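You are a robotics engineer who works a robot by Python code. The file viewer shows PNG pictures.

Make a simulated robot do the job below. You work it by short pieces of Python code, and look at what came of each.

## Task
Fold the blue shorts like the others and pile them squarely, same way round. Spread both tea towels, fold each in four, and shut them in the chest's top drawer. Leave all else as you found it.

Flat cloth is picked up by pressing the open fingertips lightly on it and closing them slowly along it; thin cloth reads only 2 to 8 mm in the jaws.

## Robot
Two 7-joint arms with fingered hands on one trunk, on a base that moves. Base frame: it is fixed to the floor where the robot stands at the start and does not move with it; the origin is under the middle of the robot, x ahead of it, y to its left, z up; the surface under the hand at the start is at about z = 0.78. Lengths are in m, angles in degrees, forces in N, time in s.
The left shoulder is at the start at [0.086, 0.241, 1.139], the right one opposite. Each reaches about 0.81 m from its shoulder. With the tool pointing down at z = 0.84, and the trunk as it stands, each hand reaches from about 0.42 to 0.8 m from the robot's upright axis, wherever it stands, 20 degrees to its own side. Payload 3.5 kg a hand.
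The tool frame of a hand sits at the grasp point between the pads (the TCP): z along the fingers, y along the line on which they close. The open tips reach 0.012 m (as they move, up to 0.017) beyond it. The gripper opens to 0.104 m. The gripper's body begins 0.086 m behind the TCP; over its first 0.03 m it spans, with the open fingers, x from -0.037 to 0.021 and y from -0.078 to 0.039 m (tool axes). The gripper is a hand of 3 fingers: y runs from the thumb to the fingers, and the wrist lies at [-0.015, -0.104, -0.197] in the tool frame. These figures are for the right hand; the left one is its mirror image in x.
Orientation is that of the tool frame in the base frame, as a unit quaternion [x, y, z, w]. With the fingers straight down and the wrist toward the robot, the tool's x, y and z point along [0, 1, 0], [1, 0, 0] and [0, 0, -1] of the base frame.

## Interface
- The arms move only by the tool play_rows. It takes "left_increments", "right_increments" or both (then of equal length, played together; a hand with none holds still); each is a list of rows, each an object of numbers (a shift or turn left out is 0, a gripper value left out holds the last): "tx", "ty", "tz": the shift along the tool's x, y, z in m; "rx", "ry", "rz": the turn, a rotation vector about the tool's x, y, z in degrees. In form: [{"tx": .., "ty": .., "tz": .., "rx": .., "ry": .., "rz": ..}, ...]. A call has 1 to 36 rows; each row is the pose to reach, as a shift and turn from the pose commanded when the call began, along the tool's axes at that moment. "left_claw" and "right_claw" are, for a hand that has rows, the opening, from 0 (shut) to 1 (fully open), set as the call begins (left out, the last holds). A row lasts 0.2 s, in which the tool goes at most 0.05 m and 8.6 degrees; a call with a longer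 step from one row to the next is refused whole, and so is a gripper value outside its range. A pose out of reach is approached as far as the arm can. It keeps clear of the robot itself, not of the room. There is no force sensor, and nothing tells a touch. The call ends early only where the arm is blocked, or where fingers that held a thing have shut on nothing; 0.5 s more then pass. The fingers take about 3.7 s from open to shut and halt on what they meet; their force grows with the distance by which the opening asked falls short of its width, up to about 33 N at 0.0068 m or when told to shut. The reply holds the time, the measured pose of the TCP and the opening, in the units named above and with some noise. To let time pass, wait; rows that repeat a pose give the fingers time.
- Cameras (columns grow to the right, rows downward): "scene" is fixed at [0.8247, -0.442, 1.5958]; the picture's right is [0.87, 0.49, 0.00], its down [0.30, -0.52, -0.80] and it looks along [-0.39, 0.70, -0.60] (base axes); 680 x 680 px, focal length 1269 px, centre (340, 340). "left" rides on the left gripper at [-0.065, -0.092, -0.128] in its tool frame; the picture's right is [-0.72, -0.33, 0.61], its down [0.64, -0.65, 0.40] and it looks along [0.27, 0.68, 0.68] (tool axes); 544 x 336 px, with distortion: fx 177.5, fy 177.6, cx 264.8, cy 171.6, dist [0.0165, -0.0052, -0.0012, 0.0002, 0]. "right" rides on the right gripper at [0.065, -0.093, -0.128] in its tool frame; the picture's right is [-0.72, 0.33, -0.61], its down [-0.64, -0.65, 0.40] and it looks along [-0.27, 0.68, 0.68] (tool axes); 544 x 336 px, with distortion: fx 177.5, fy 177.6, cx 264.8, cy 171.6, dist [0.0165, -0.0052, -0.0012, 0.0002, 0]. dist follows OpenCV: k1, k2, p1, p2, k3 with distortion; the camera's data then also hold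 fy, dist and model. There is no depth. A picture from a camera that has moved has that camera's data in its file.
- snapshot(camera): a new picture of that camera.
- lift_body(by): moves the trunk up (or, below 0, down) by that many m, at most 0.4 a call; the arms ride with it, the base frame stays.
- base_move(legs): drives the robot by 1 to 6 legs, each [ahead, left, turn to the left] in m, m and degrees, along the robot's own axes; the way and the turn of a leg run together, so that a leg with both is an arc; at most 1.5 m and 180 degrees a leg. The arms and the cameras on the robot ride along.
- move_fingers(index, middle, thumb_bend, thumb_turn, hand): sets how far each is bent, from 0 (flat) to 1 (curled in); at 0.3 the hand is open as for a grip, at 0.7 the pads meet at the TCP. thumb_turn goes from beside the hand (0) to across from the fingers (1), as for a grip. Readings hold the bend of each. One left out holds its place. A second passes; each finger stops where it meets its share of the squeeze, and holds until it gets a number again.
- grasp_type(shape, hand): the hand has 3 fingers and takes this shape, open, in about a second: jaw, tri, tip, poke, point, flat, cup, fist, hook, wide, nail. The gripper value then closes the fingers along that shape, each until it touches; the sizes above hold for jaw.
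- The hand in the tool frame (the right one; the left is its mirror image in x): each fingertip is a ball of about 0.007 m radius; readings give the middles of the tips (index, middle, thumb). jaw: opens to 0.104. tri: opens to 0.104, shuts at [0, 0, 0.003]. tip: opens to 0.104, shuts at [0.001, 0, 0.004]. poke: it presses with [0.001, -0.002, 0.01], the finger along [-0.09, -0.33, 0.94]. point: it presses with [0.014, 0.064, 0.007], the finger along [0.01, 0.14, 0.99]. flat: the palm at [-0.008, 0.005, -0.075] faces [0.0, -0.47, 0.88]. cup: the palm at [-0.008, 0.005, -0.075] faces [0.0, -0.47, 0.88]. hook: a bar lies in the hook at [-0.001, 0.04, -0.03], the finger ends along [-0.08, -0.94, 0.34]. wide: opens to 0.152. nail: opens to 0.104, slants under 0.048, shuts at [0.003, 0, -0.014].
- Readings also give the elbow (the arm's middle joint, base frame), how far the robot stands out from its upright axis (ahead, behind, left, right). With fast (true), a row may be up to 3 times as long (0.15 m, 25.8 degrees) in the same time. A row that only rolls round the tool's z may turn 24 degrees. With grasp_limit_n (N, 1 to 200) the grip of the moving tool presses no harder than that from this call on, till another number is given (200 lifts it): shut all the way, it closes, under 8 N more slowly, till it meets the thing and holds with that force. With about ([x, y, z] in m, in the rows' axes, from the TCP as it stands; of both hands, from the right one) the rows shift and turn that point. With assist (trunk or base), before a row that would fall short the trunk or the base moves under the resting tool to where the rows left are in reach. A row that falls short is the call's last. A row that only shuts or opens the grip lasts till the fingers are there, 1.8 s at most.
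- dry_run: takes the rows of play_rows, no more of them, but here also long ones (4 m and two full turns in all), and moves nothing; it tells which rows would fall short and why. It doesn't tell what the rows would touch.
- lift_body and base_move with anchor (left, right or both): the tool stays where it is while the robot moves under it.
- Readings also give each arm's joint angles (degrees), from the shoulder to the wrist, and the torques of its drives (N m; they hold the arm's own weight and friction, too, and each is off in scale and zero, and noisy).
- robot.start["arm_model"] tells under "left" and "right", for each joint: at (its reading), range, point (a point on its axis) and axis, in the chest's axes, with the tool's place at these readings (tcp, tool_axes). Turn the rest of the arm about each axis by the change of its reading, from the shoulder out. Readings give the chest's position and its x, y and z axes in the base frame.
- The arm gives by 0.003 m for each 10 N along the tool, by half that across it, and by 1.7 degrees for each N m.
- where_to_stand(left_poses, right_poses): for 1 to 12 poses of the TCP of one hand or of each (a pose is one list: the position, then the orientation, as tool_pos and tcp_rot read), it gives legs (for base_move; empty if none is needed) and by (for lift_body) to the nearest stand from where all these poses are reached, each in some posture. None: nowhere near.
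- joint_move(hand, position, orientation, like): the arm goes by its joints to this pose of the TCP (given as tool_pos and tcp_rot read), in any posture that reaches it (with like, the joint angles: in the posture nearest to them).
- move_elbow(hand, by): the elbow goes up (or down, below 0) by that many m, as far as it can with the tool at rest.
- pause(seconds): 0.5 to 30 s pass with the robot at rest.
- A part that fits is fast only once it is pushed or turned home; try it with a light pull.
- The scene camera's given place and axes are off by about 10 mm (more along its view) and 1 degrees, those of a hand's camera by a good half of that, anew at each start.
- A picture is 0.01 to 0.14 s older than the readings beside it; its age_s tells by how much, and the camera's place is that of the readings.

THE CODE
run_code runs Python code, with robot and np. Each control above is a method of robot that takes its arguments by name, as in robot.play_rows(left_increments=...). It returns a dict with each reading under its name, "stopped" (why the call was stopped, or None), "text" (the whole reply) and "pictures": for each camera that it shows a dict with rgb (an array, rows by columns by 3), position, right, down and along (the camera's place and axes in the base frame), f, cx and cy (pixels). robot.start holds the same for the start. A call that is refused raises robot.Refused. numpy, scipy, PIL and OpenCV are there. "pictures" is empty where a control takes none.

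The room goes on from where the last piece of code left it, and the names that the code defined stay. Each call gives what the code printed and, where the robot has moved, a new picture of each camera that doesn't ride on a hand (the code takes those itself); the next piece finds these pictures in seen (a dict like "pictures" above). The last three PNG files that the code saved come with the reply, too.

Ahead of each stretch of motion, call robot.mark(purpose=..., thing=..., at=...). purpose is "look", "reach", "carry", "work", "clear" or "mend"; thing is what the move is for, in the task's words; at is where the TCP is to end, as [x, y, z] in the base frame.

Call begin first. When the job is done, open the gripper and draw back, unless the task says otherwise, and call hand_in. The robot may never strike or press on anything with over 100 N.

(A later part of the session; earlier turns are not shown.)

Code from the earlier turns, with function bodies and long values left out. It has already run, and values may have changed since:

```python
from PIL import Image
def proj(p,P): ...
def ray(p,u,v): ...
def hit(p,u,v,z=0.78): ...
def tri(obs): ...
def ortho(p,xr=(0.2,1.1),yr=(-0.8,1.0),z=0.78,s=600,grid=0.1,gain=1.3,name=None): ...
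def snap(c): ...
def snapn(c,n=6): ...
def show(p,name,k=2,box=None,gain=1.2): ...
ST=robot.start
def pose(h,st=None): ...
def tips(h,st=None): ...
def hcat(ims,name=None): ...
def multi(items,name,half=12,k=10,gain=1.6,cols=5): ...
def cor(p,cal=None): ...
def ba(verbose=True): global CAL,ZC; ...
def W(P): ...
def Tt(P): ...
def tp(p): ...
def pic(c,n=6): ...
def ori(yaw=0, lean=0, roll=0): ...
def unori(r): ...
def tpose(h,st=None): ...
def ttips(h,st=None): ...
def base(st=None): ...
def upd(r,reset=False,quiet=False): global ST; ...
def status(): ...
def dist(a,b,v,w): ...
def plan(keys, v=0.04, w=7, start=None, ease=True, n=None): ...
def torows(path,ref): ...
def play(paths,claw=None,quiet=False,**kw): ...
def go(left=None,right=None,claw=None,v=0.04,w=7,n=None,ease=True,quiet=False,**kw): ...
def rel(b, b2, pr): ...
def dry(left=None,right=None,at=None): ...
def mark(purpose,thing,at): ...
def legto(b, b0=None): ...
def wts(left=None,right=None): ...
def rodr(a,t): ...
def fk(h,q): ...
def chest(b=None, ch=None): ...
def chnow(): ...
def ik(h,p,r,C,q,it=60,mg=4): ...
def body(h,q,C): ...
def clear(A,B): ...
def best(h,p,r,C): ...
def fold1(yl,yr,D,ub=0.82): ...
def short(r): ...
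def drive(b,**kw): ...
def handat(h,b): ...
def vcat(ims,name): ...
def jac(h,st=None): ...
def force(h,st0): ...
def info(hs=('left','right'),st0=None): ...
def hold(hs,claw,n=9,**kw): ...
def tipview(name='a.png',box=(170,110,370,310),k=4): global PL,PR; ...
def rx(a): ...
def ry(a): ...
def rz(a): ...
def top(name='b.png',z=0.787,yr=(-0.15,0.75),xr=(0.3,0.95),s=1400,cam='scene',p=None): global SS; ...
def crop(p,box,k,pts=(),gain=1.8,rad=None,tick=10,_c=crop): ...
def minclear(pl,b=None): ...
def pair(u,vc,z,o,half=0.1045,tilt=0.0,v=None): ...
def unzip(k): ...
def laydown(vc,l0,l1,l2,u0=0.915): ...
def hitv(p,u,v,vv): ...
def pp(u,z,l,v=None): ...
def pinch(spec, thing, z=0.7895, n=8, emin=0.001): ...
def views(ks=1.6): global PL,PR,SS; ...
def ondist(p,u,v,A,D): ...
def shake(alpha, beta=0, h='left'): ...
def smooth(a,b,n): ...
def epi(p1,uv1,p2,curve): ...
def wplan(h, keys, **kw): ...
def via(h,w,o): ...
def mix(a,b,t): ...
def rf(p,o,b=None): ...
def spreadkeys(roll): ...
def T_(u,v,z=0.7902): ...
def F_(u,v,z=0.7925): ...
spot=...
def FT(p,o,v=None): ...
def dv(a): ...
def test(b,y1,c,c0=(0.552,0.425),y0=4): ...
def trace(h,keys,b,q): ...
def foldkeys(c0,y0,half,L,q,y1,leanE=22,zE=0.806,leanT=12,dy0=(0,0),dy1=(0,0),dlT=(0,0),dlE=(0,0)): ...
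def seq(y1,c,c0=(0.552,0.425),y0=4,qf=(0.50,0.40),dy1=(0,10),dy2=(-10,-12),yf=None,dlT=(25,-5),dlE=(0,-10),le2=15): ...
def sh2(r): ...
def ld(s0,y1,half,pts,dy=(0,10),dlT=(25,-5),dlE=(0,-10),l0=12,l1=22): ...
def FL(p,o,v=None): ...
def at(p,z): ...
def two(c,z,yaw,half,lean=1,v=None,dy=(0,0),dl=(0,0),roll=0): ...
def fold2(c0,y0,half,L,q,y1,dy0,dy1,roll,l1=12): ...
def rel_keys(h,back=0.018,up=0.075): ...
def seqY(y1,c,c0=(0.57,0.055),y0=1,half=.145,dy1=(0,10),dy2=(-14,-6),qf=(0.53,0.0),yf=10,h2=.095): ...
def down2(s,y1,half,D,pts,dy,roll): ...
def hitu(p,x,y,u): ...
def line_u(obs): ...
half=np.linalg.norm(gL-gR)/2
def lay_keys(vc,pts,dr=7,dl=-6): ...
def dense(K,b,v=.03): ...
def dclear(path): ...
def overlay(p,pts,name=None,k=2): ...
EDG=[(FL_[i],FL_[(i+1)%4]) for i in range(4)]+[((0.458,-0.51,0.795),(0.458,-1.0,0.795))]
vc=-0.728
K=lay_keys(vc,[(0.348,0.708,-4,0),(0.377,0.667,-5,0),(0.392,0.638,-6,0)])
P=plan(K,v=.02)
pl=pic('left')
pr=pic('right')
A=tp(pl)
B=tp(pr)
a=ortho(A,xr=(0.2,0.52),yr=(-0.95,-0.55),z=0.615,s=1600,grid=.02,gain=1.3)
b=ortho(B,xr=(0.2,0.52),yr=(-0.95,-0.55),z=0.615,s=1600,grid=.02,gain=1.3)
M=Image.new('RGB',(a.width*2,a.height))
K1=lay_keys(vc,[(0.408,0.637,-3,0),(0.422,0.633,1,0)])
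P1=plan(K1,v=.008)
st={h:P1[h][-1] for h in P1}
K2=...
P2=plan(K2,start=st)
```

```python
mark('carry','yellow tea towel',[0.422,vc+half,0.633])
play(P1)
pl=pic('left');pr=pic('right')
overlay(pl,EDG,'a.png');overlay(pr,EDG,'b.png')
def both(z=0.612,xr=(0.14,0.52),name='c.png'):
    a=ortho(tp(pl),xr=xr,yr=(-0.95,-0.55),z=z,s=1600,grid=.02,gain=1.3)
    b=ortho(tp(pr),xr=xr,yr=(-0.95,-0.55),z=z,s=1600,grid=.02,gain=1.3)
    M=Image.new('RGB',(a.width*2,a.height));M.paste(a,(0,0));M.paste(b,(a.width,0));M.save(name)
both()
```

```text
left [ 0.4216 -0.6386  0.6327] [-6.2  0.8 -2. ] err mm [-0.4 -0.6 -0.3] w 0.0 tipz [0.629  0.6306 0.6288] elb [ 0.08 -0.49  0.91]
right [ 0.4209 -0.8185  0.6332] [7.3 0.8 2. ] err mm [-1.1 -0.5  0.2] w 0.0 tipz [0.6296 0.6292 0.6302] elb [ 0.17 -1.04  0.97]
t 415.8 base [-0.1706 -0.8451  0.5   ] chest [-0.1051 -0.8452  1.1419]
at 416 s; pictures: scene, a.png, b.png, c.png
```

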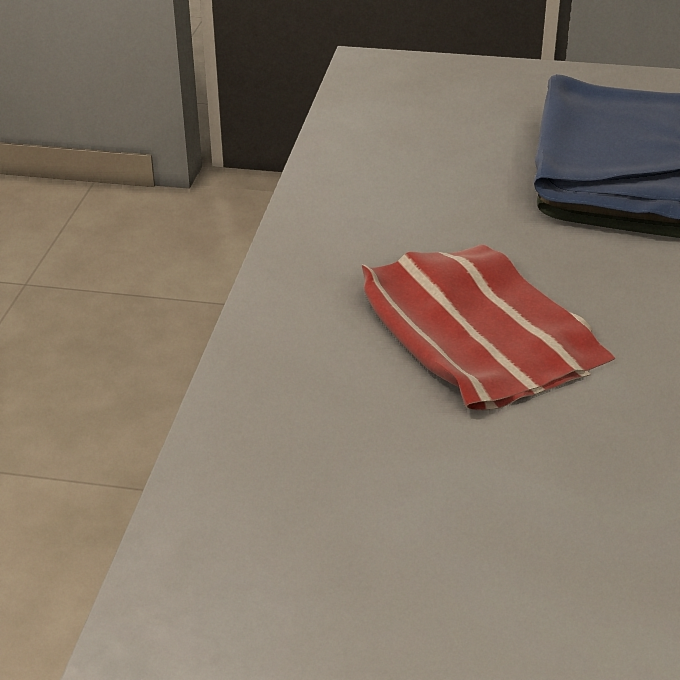

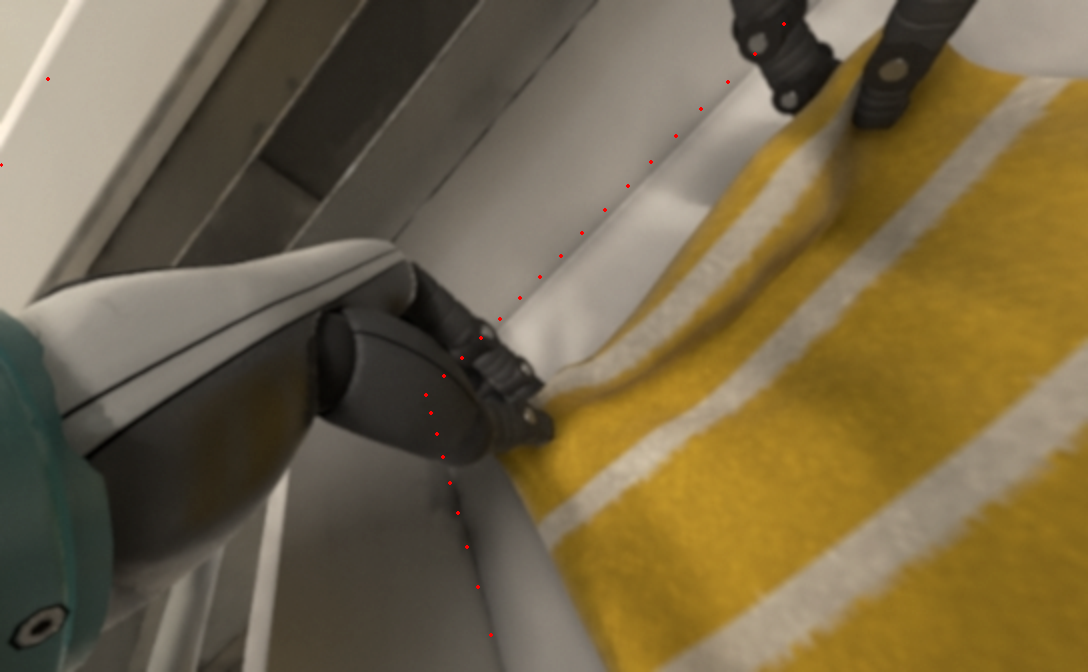

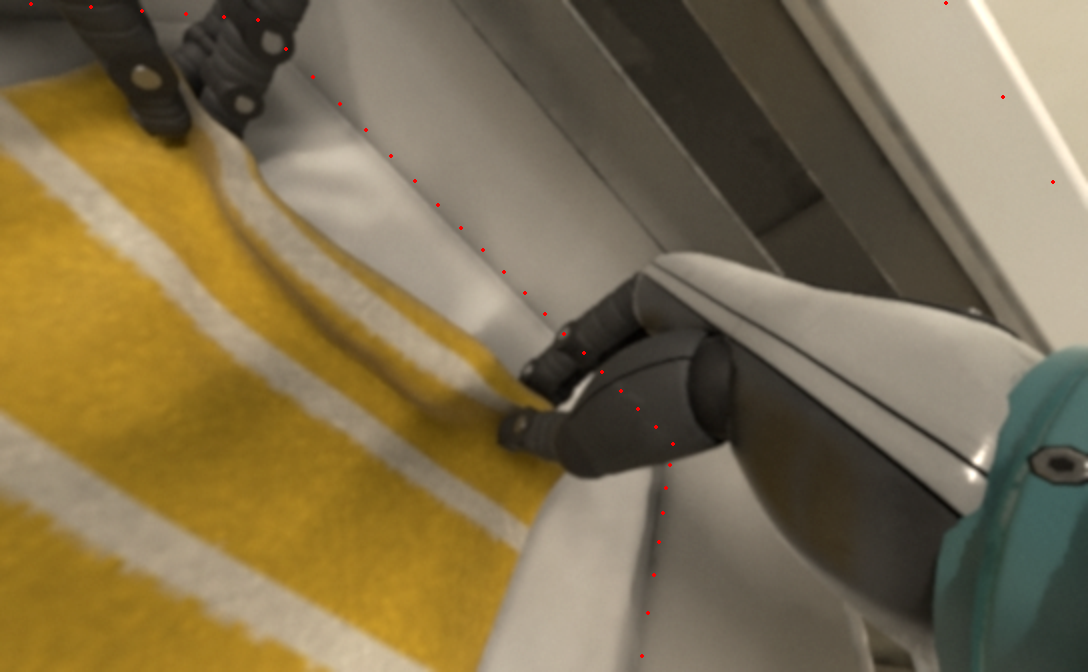

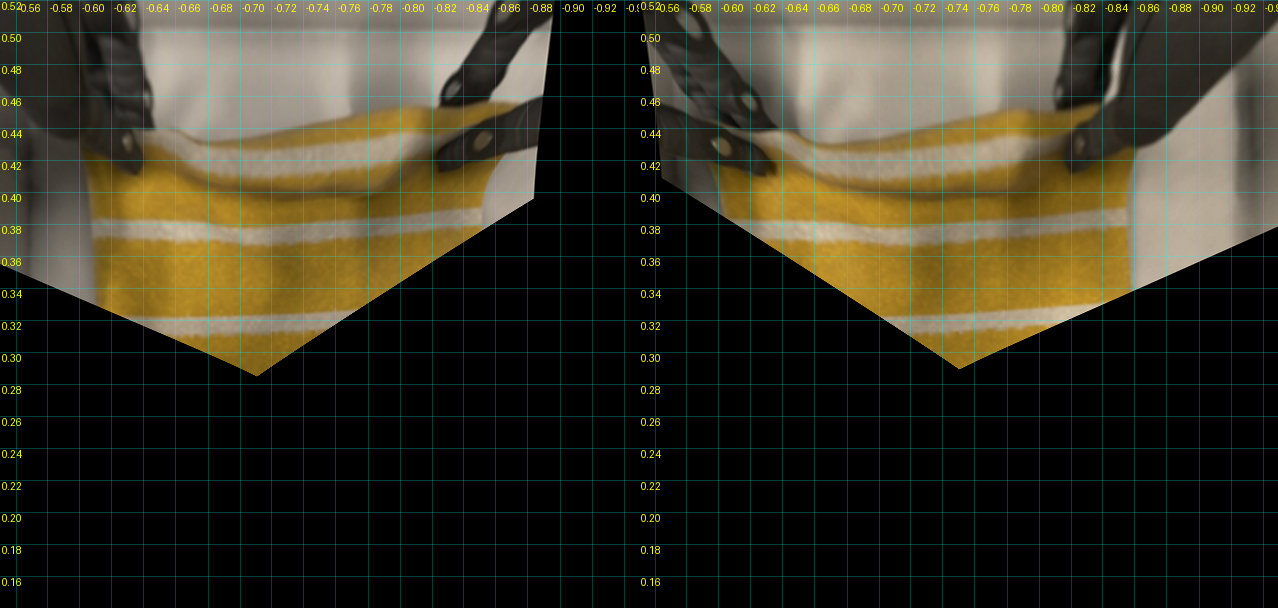

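```python
K2=unzip([two((u,vc),z,0,half,ln,v=v,dy=(-6,7),roll=2) for u,z,ln,v in [(0.424,0.635,8,.0006),(0.421,0.655,12,.01)]])
P2=plan(K2,w=1.5);print(len(P2['left']),{h:dclear(P2[h]) for h in P2},sh2(dry(P2['left'],P2['right'])))
mark('clear','yellow tea towel',[0.421,vc+half,0.655])
play(P2,claw={'left':.45,'right':.45})
pl=pic('left');pr=pic('right')
overlay(pl,EDG,'a.png');overlay(pr,EDG,'b.png');both()
```

```text
9 {'left': {'top': 0.019, 'back': 0.04, 'panel': 0.11, 'inner': 0.129}, 'right': {'top': 0.019, 'back': 0.04, 'panel': 0.111, 'inner': 0.129}} OK
left [ 0.4209 -0.638   0.6549] [-6.1 12.  -1.7] err mm [-0.1  0.  -0.1] w 0.0455 tipz [0.6571 0.6567 0.6456] elb [ 0.04 -0.47  0.9 ]
right [ 0.4204 -0.8188  0.6547] [ 7.2 12.1  2. ] err mm [-0.6 -0.8 -0.3] w 0.0465 tipz [0.658  0.6569 0.6448] elb [ 0.19 -1.05  1.  ]
t 418.3 base [-0.1706 -0.8451  0.5   ] chest [-0.105  -0.8452  1.1417]
at 418 s; pictures: scene, a.png, b.png, c.png
```

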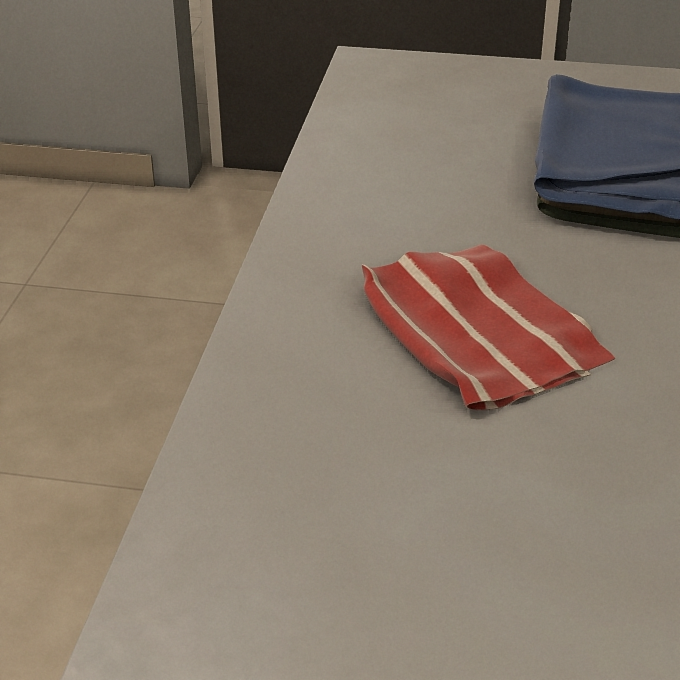

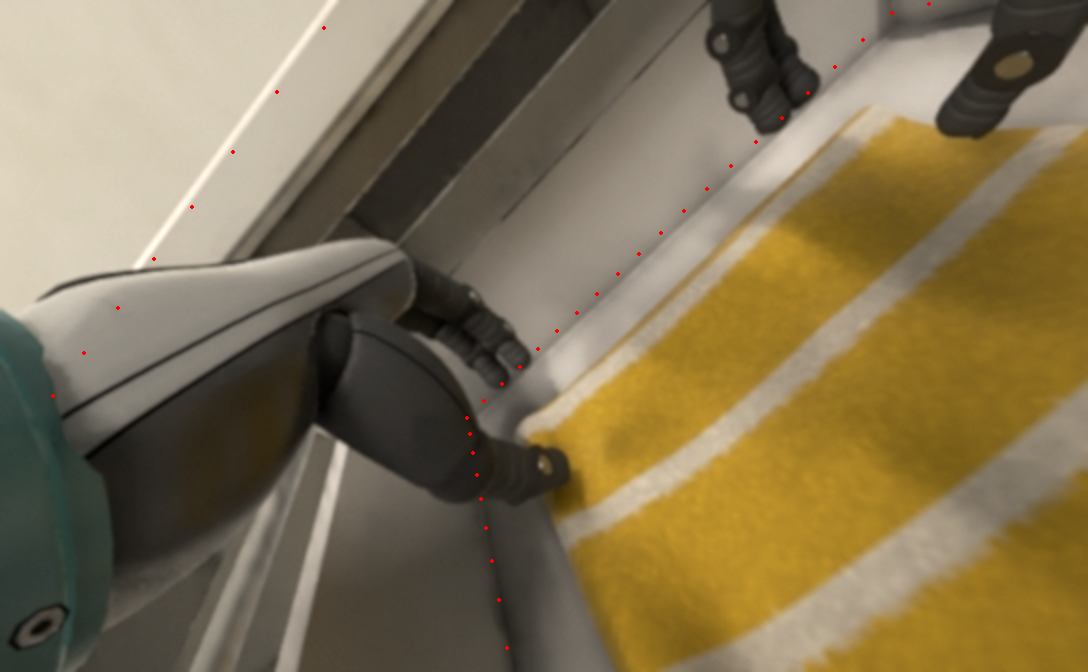

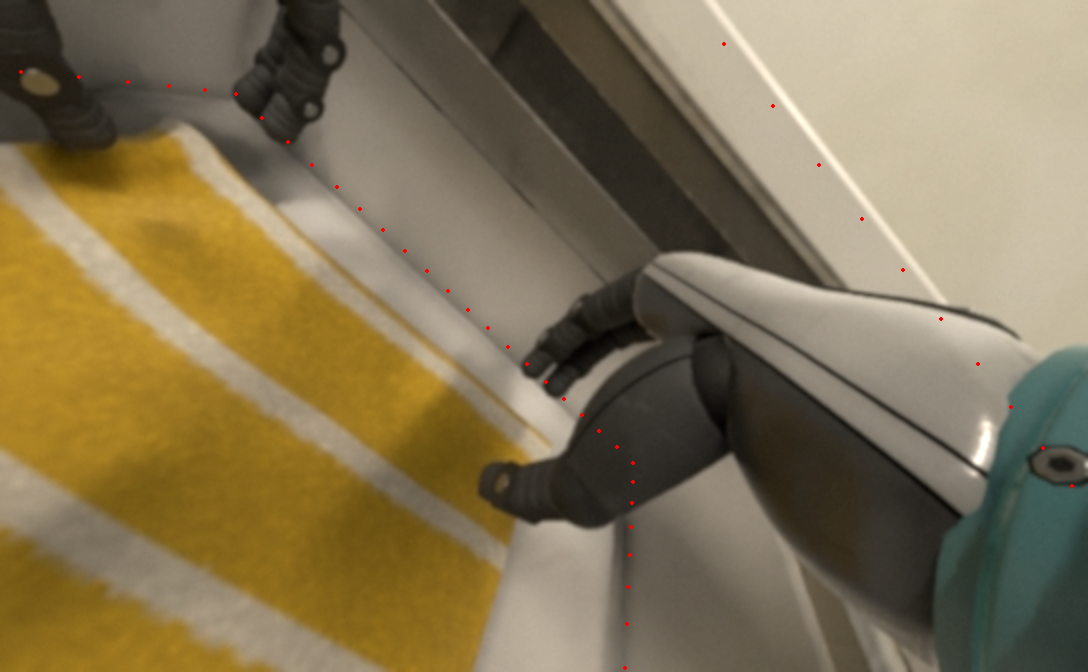

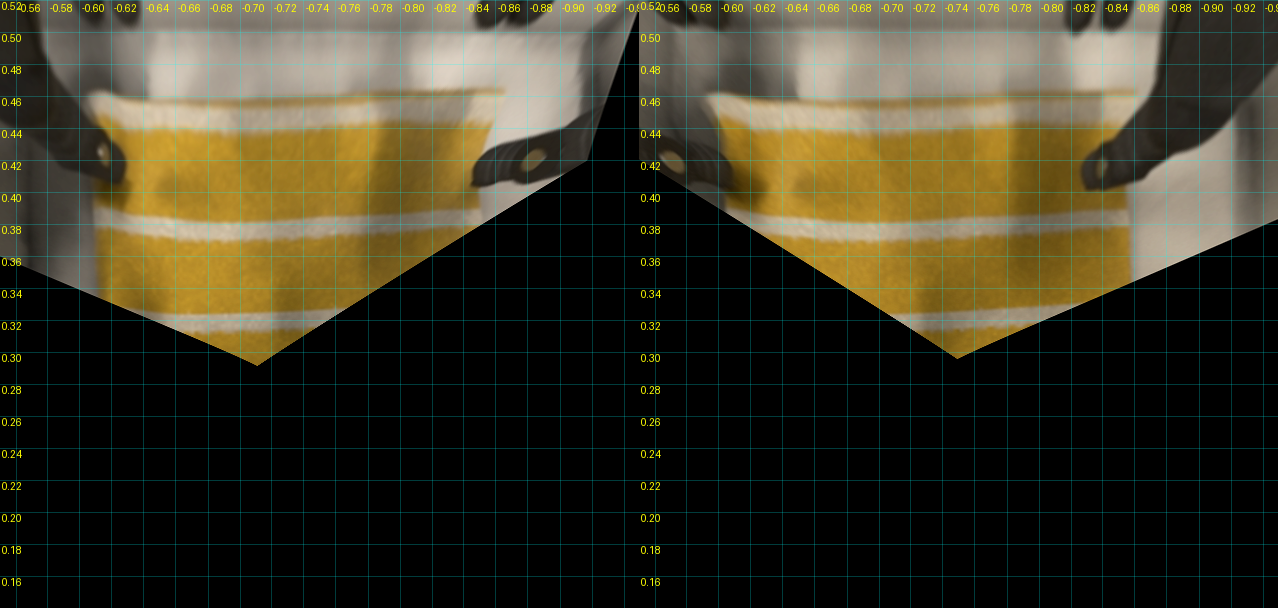

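```python
K3=unzip([two((u,vc),z,0,half,ln,v=v,dy=(-6,7),roll=2) for u,z,ln,v in [(0.395,0.69,12,.025),(0.36,0.78,8,.04),(0.345,0.89,3,.04)]])
P3_=plan(K3);print(len(P3_['left']),{h:dclear(P3_[h]) for h in P3_},sh2(dry(P3_['left'],P3_['right'])))
mark('clear','yellow tea towel',[0.345,vc+half,0.89])
play(P3_,claw={'left':.4,'right':.4})
pl=pic('left');pr=pic('right')
overlay(pl,EDG,'a.png');both()
top('b.png',z=0.79,yr=(0.22,0.70),xr=(0.38,0.80),s=2000);
```

```text
9 {'left': {'top': 0.019, 'back': 0.055, 'panel': 0.102, 'inner': 0.128}, 'right': {'top': 0.019, 'back': 0.056, 'panel': 0.103, 'inner': 0.128}} OK
left [ 0.3445 -0.6377  0.8895] [-6.2  2.9 -2.2] err mm [-0.5  0.3 -0.5] w 0.0398 tipz [0.8873 0.8869 0.8845] elb [ 0.07 -0.41  0.97]
right [ 0.3443 -0.8189  0.8907] [7.1 2.8 1.9] err mm [-0.7 -0.9  0.7] w 0.0425 tipz [0.8879 0.8875 0.8859] elb [ 0.22 -1.12  1.17]
t 420.6 base [-0.1706 -0.8451  0.5   ] chest [-0.1049 -0.8452  1.1416]
at 421 s; pictures: scene, a.png, c.png, b.png
```

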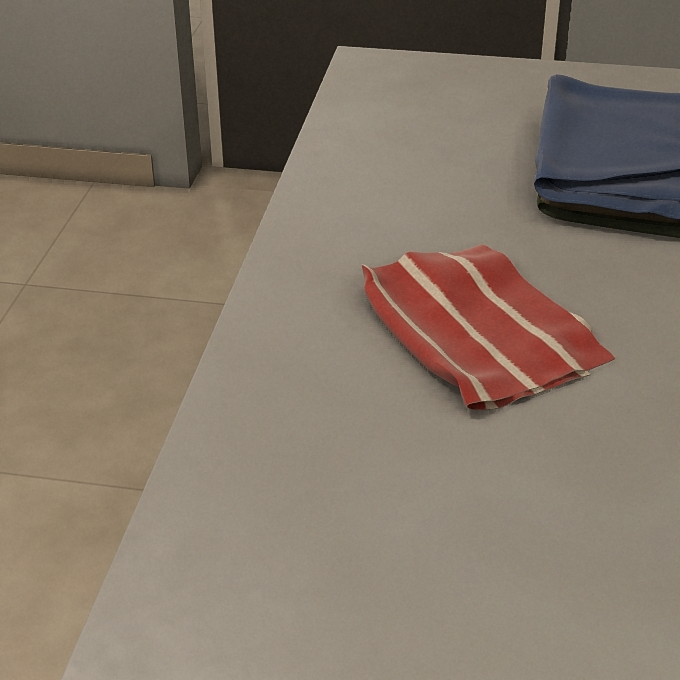

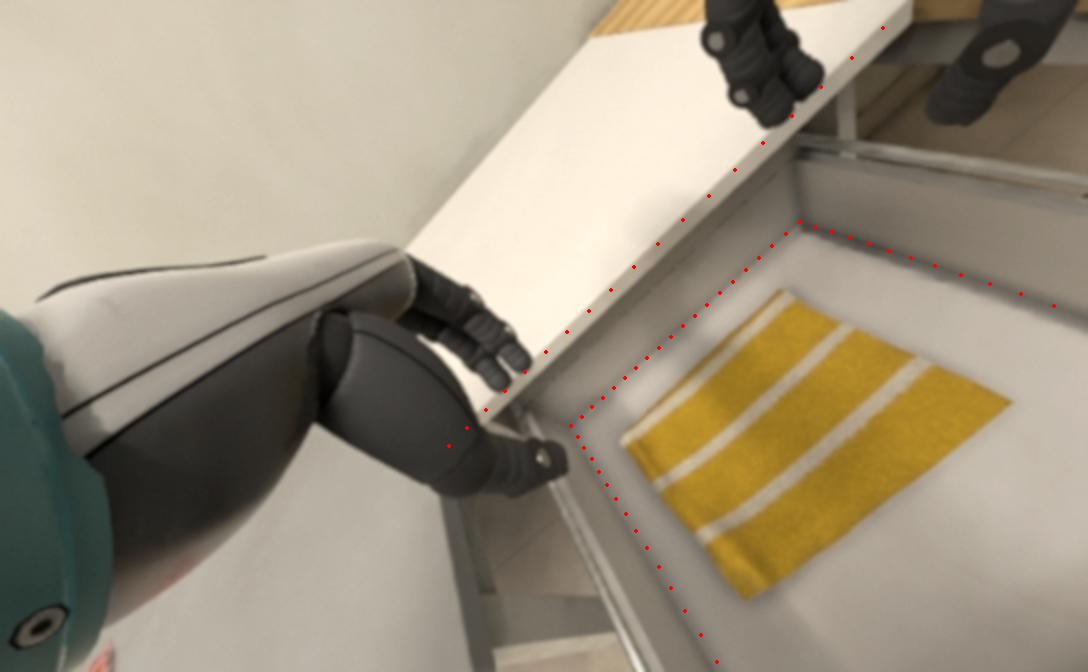

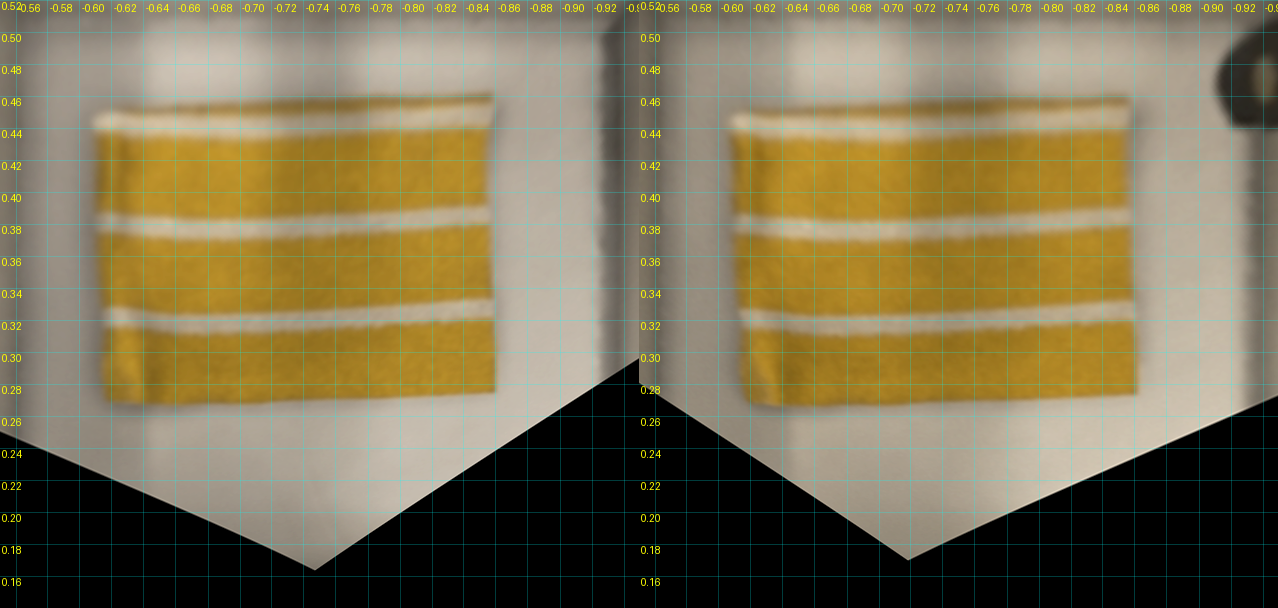

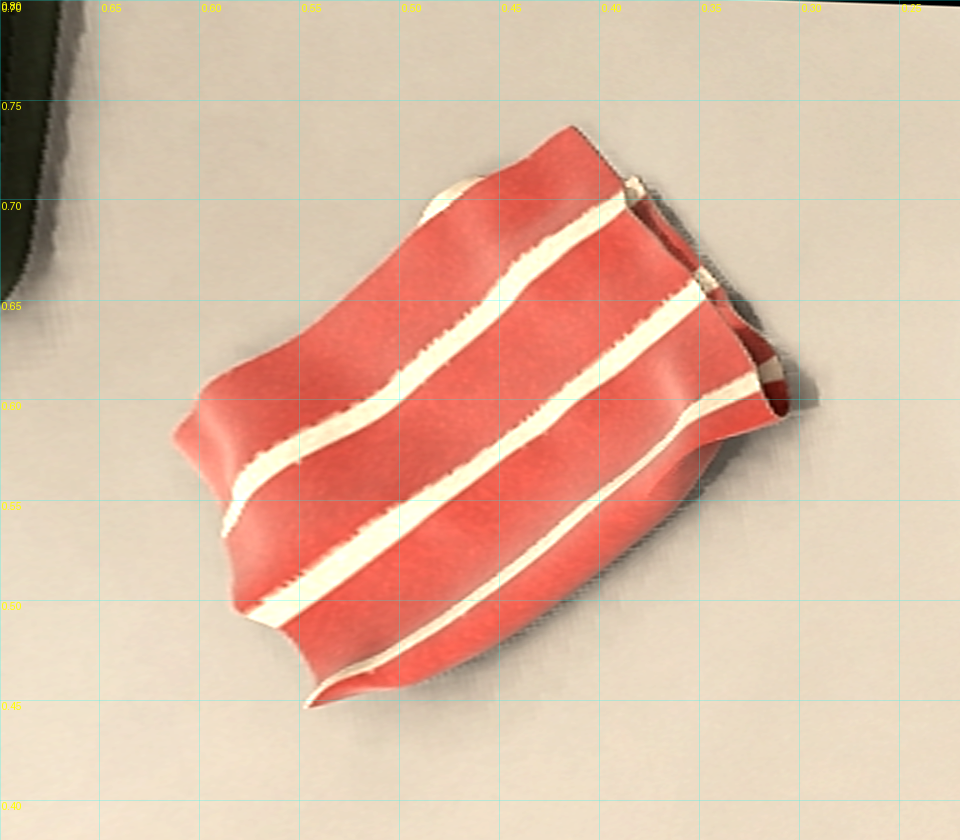

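```python
yw=33.;cR=np.array([0.521,0.430])
for b in [(0.04,0.06,30),(0.04,0.10,30),(0.03,0.15,28),(0.04,0.02,32)]:
    Kk=unzip([two(cR,z,yw,0.09,2,dy=(-7,6),roll=2) for z in (0.85,0.79,0.9,0.99)])
    print(b,sh2(dry(Kk['left'],Kk['right'],at=np.array(b))),handat('left',np.array(b)).round(3),handat('right',np.array(b)).round(3))
print({k:v for k,v in ST.items() if 'stands' in k or 'out' in k or 'extent' in k})
print(list(ST.keys()))
```

```text
(0.04, 0.06, 30) OK [0.387 0.494 0.89 ] [0.475 0.338 0.89 ]
(0.04, 0.1, 30) OK [0.387 0.534 0.89 ] [0.475 0.378 0.89 ]
(0.03, 0.15, 28) OK [0.392 0.572 0.89 ] [0.475 0.412 0.89 ]
(0.04, 0.02, 32) OK [0.371 0.466 0.89 ] [0.465 0.313 0.89 ]
{"left joints allow a turn about the tool's z of": [210.0, -40.0], "right joints allow a turn about the tool's z of": [120.0, -50.0], 'stands out': [0.58, 0.24, 0.51, 0.34]}
['stopped', 'text', 'clock', 'left_tool_pos', 'left_tcp_rot', 'left_grip_width', 'left_shape', 'left_bend', 'left_fingertips', 'left_joint angles', 'left_joint torques', 'left_elbow', 'right_tool_pos', 'right_tcp_rot', 'right_grip_width', 'right_shape', 'right_bend', 'right_fingertips', 'right_joint angles', 'right_joint torques', 'right_elbow', "left joints allow a turn about the tool's z of", "right joints allow a turn about the tool's z of", 'trunk travel left (down, up)', 'robot x, y, heading', 'stands out', 'chest position', 'chest axes', 'pictures']
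at 421 s; pictures: scene
```

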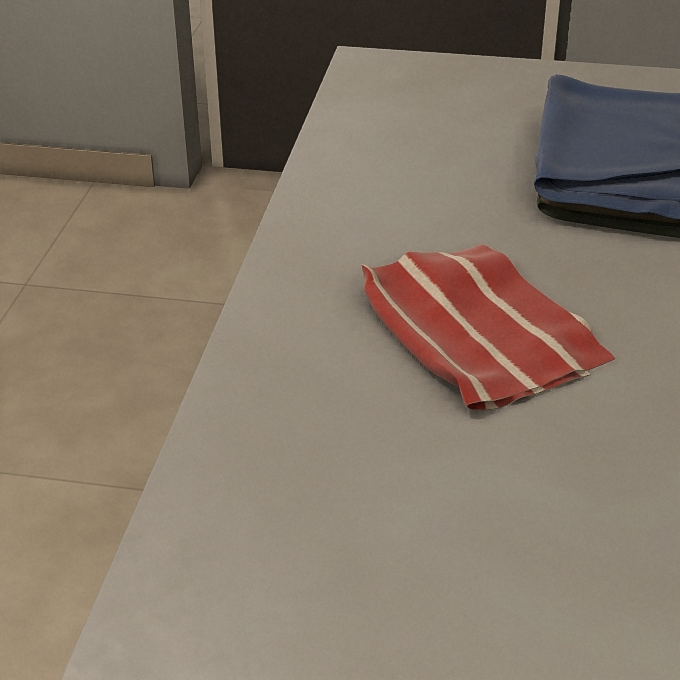

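```python
b1=np.array([-0.17,-0.39,0.5]);b2=np.array([0.04,0.07,30.])
mark('reach','red tea towel',handat('left',b2))
r=robot.base_move(legs=[legto(b1),legto(b2,b1)]);upd(r,reset=True);print(r['text'][:200])
pl=pic('left');pr=pic('right')
def both2(z,xr,yr,name='c.png',s=1600):
    a=ortho(tp(pl),xr=xr,yr=yr,z=z,s=s,grid=.02,gain=1.3)
    b=ortho(tp(pr),xr=xr,yr=yr,z=z,s=s,grid=.02,gain=1.3)
    M=Image.new('RGB',(a.width*2,a.height));M.paste(a,(0,0));M.paste(b,(a.width,0));M.save(name)
both2(.785,(0.38,0.78),(0.25,0.67))
overlay(pl,[],'a.png');overlay(pr,[],'b.png')
```

```text
left [0.3861 0.4942 0.8897] [23.7  3.  -2.2] err mm [0. 0. 0.] w 0.0398 tipz [0.8875 0.8871 0.8847] elb [0.03 0.56 0.97]
right [0.4757 0.3372 0.8898] [36.8  2.8  1.9] err mm [0. 0. 0.] w 0.0425 tipz [0.887  0.8865 0.885 ] elb [0.51 0.01 1.16]
t 426.1 base [ 0.0431  0.0567 30.5   ] chest [0.0985 0.0911 1.1416]
clock: 426.1
left_tool_pos: [0.2073, 0.5919, 0.8897]
left_tcp_rot: [0.403, 0.915, 0.016, 0.028]
left_grip_width: 0.0398
left_shape: jaw
left_bend: [0.54, 0.54, 0.55, 1.0]
left_fingertips: [[-0.006, 0.
at 426 s; pictures: scene, c.png, a.png, b.png
```

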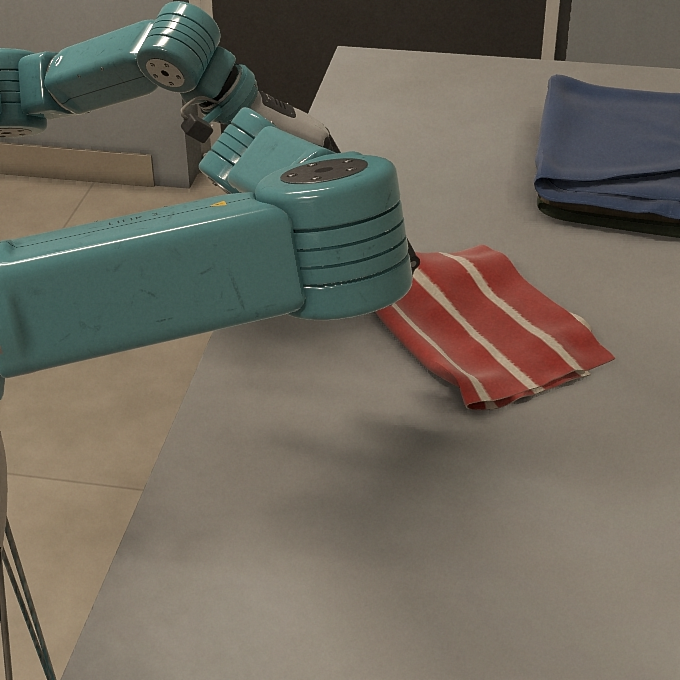

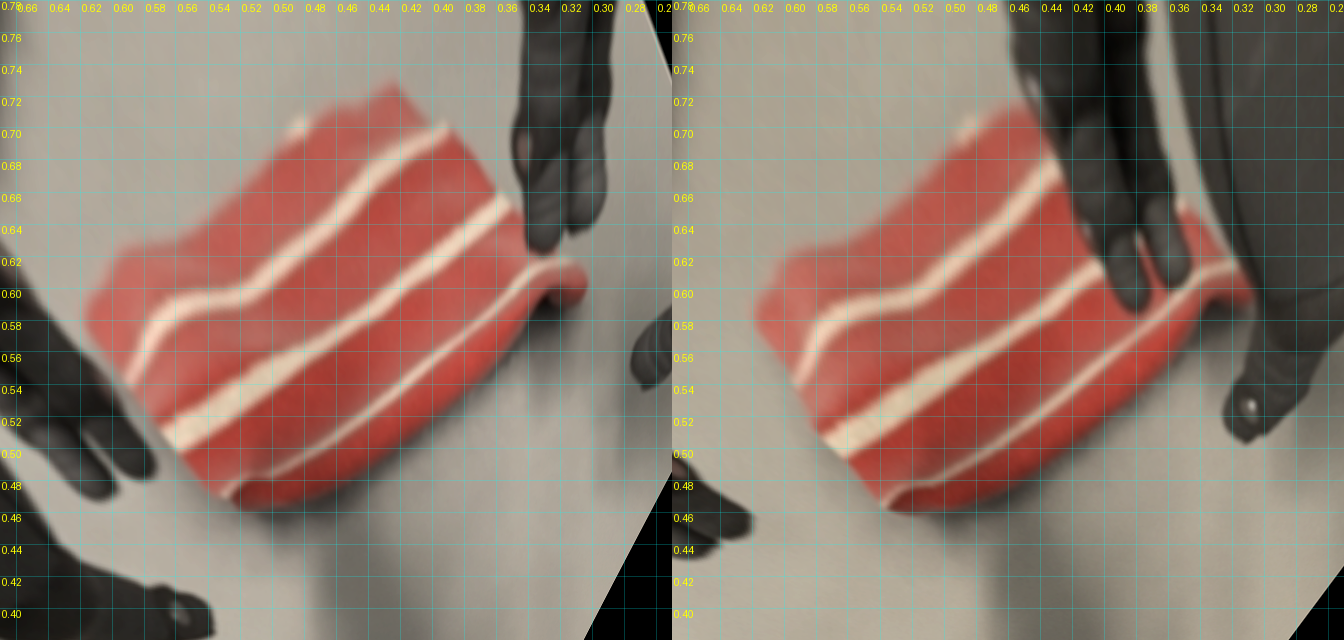

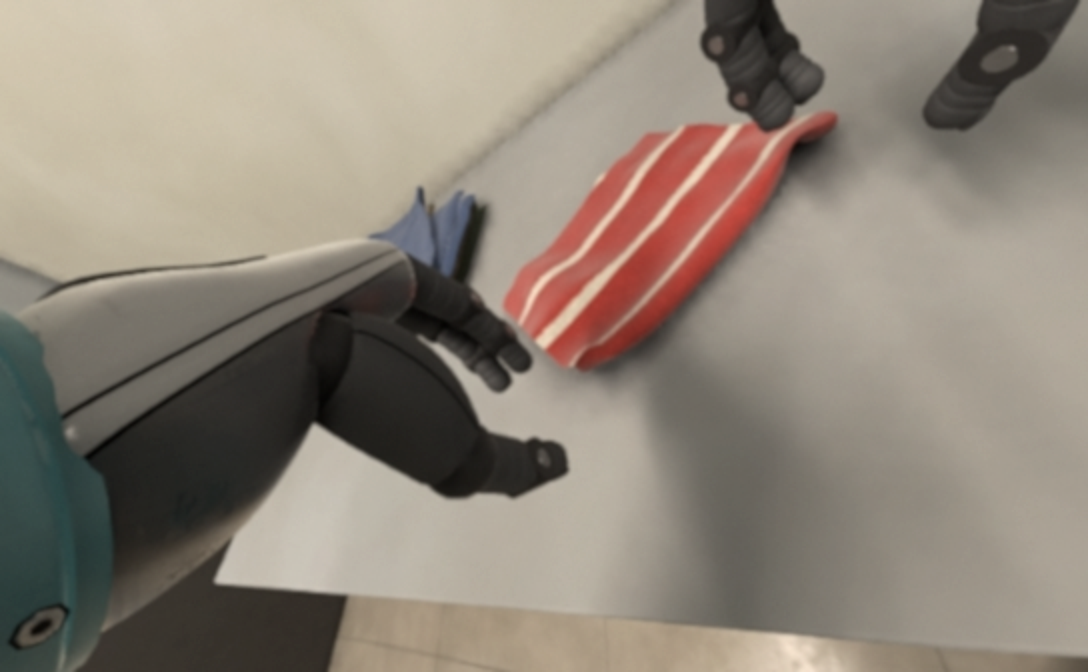

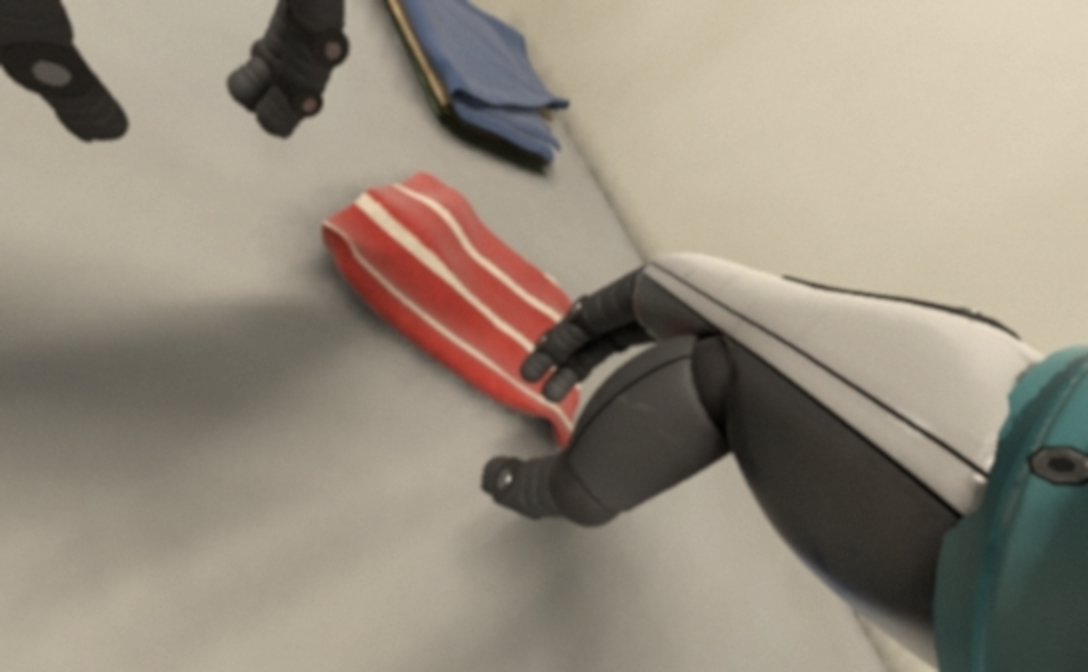

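```python
yw=33.
eL=np.array([0.464,0.503]);eR=np.array([0.546,0.359])
gL=eL+dv(yw-5)[:2]*.015;gR=eR+dv(yw+6)[:2]*.015
oL=ori(yw-7,2,-2);oR=ori(yw+6,2,2)
print(gL,gR,np.linalg.norm(gL-gR))
KL=[(np.r_[gL-dv(yw)[:2]*.02,0.86],oL),(np.r_[gL,0.828],oL,.02)];KR=[(np.r_[gR-dv(yw)[:2]*.02,0.86],oR),(np.r_[gR,0.828],oR,.02)]
print(sh2(dry(KL,KR)))
mark('reach','red tea towel',np.r_[gL,0.7912])
go(KL,KR,claw={'left':.42,'right':.42})
pl=pic('left');pr=pic('right')
a=spot(pl,'left',z=.785,r=.07);b=spot(pr,'right',z=.785,r=.07)
M=Image.new('RGB',(a.width*2,a.height));M.paste(a,(0,0));M.paste(b,(a.width,0));M.save('c.png')
overlay(pl,[],'a.png');overlay(pr,[],'b.png')
```

```text
[0.4772 0.51  ] [0.5577 0.3684] 0.16284179075439906
OK
left [0.4774 0.5101 0.8283] [25.9  2.  -2.1] err mm [0.2 0.  0.3] w 0.0423 tipz [0.8263 0.8253 0.8242] elb [0.1  0.52 0.95]
right [0.5574 0.3684 0.8284] [39.  2.  2.] err mm [-0.2 -0.   0.4] w 0.044 tipz [0.8262 0.8249 0.824 ] elb [0.51 0.02 1.12]
t 427.8 base [ 0.0433  0.057  30.5   ] chest [0.0986 0.091  1.1416]
at 428 s; pictures: scene, c.png, a.png, b.png
```

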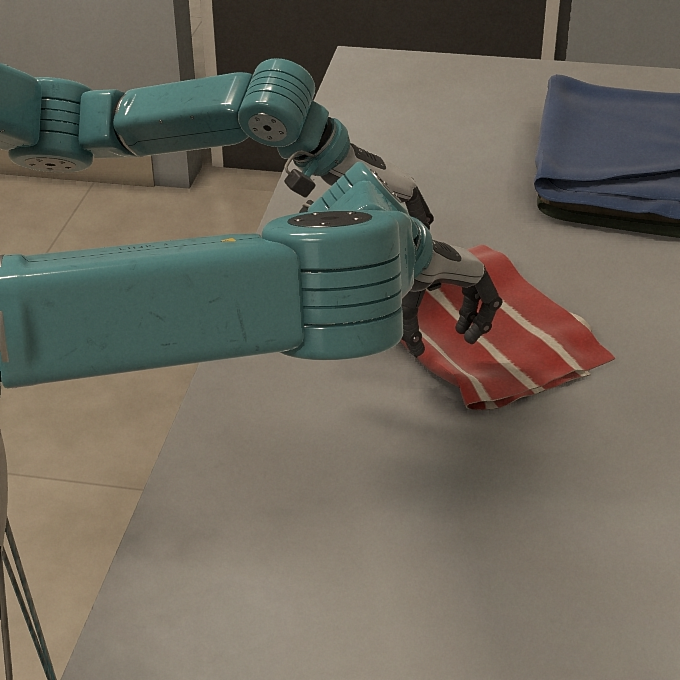

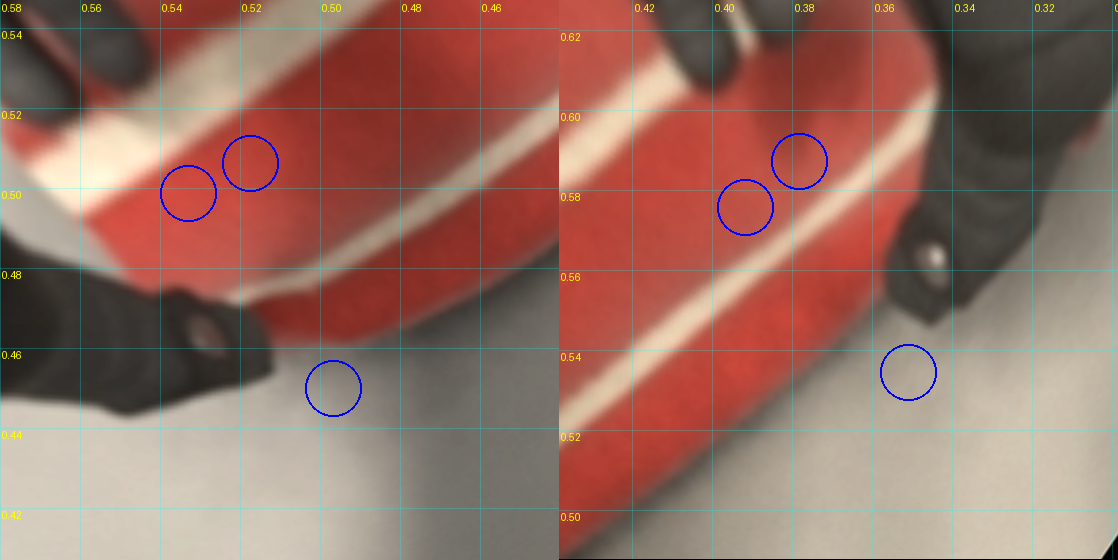

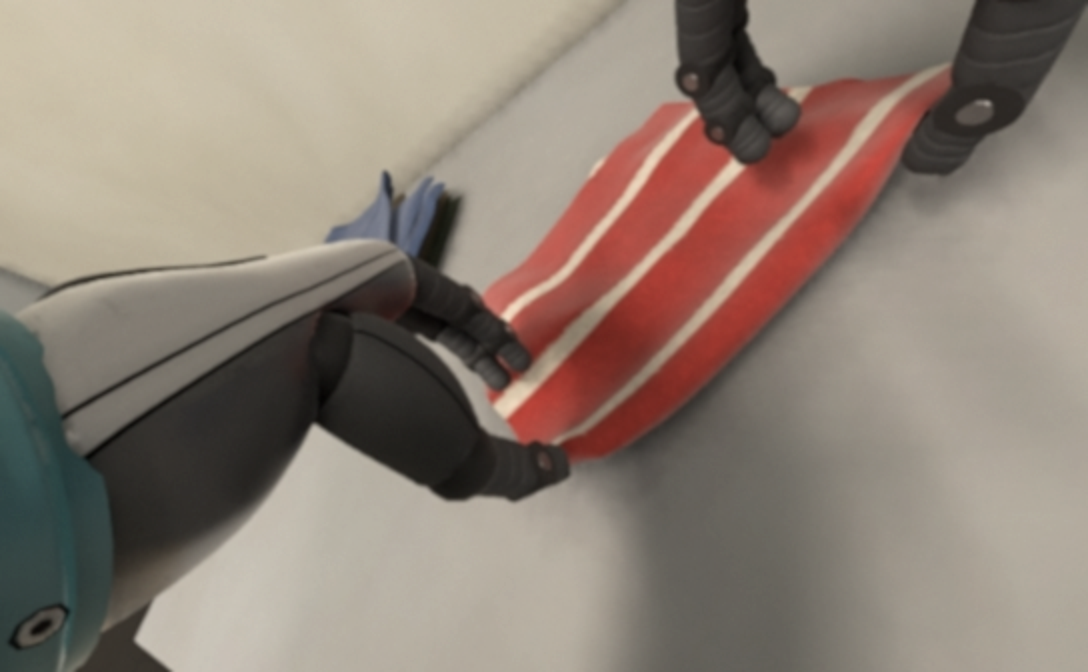

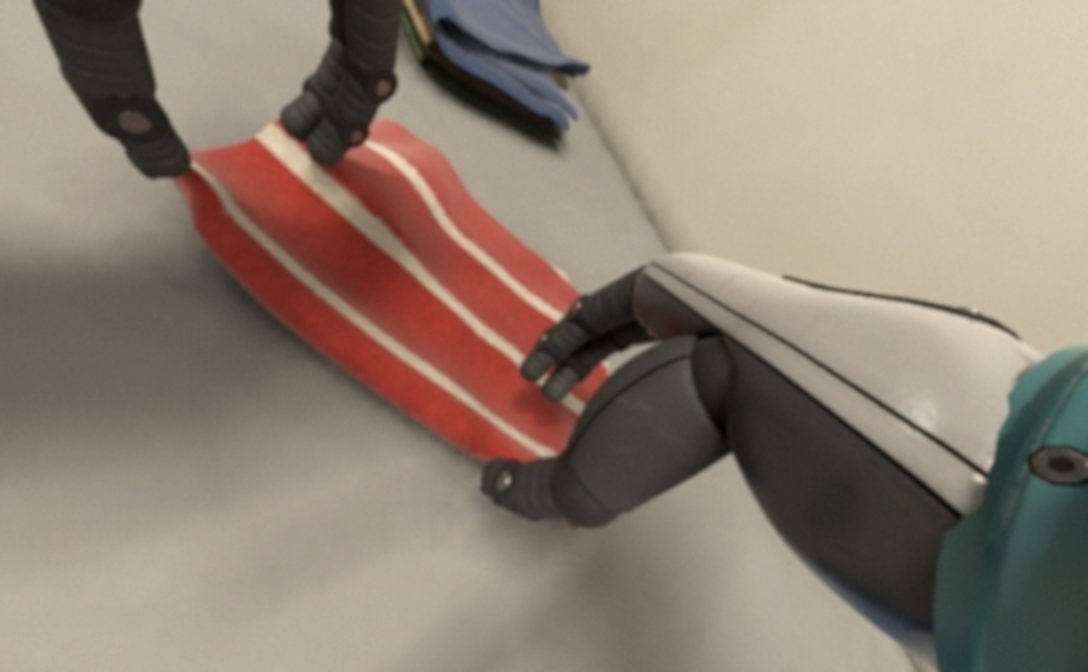

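```python
gL2=gL-dv(yw-7)[:2]*.003;gR2=gR+dv(yw+6)[:2]*.003
ok=pinch({'left':(gL2,oL),'right':(gR2,oR)},'red tea towel',z=0.7912,n=8,emin=0.0003)
print(ok)
pl=pic('left');pr=pic('right')
overlay(pl,[],'a.png');overlay(pr,[],'b.png')
```

```text
left cmdz 0.7912 err [ 0.5 -0.2  1.8] w 0.043 tips [[29.2, 3.3], [29.1, 3.6], [-30.6, 3.0]] low [0.7841 0.7831 0.7818] F 
  right cmdz 0.7912 err [ 0.4 -0.1  2. ] w 0.0442 tips [[28.9, 3.5], [29.8, 2.9], [-28.9, 3.4]] low [0.7841 0.7842 0.7817] F 
  left cmdz 0.7912 err [ 0.1 -0.5  2.9] w 0.0 tips [[4.3, 5.4], [5.2, 3.4], [-9.6, 3.8]] low [0.7821 0.7836 0.7829] F 
  right cmdz 0.7912 err [-1.   0.4  3.6] w 0.0 tips [[5.7, 5.4], [8.8, 2.3], [-6.5, 2.9]] low [0.7829 0.7854 0.7847] F 
True
at 433 s; pictures: scene, a.png, b.png
```

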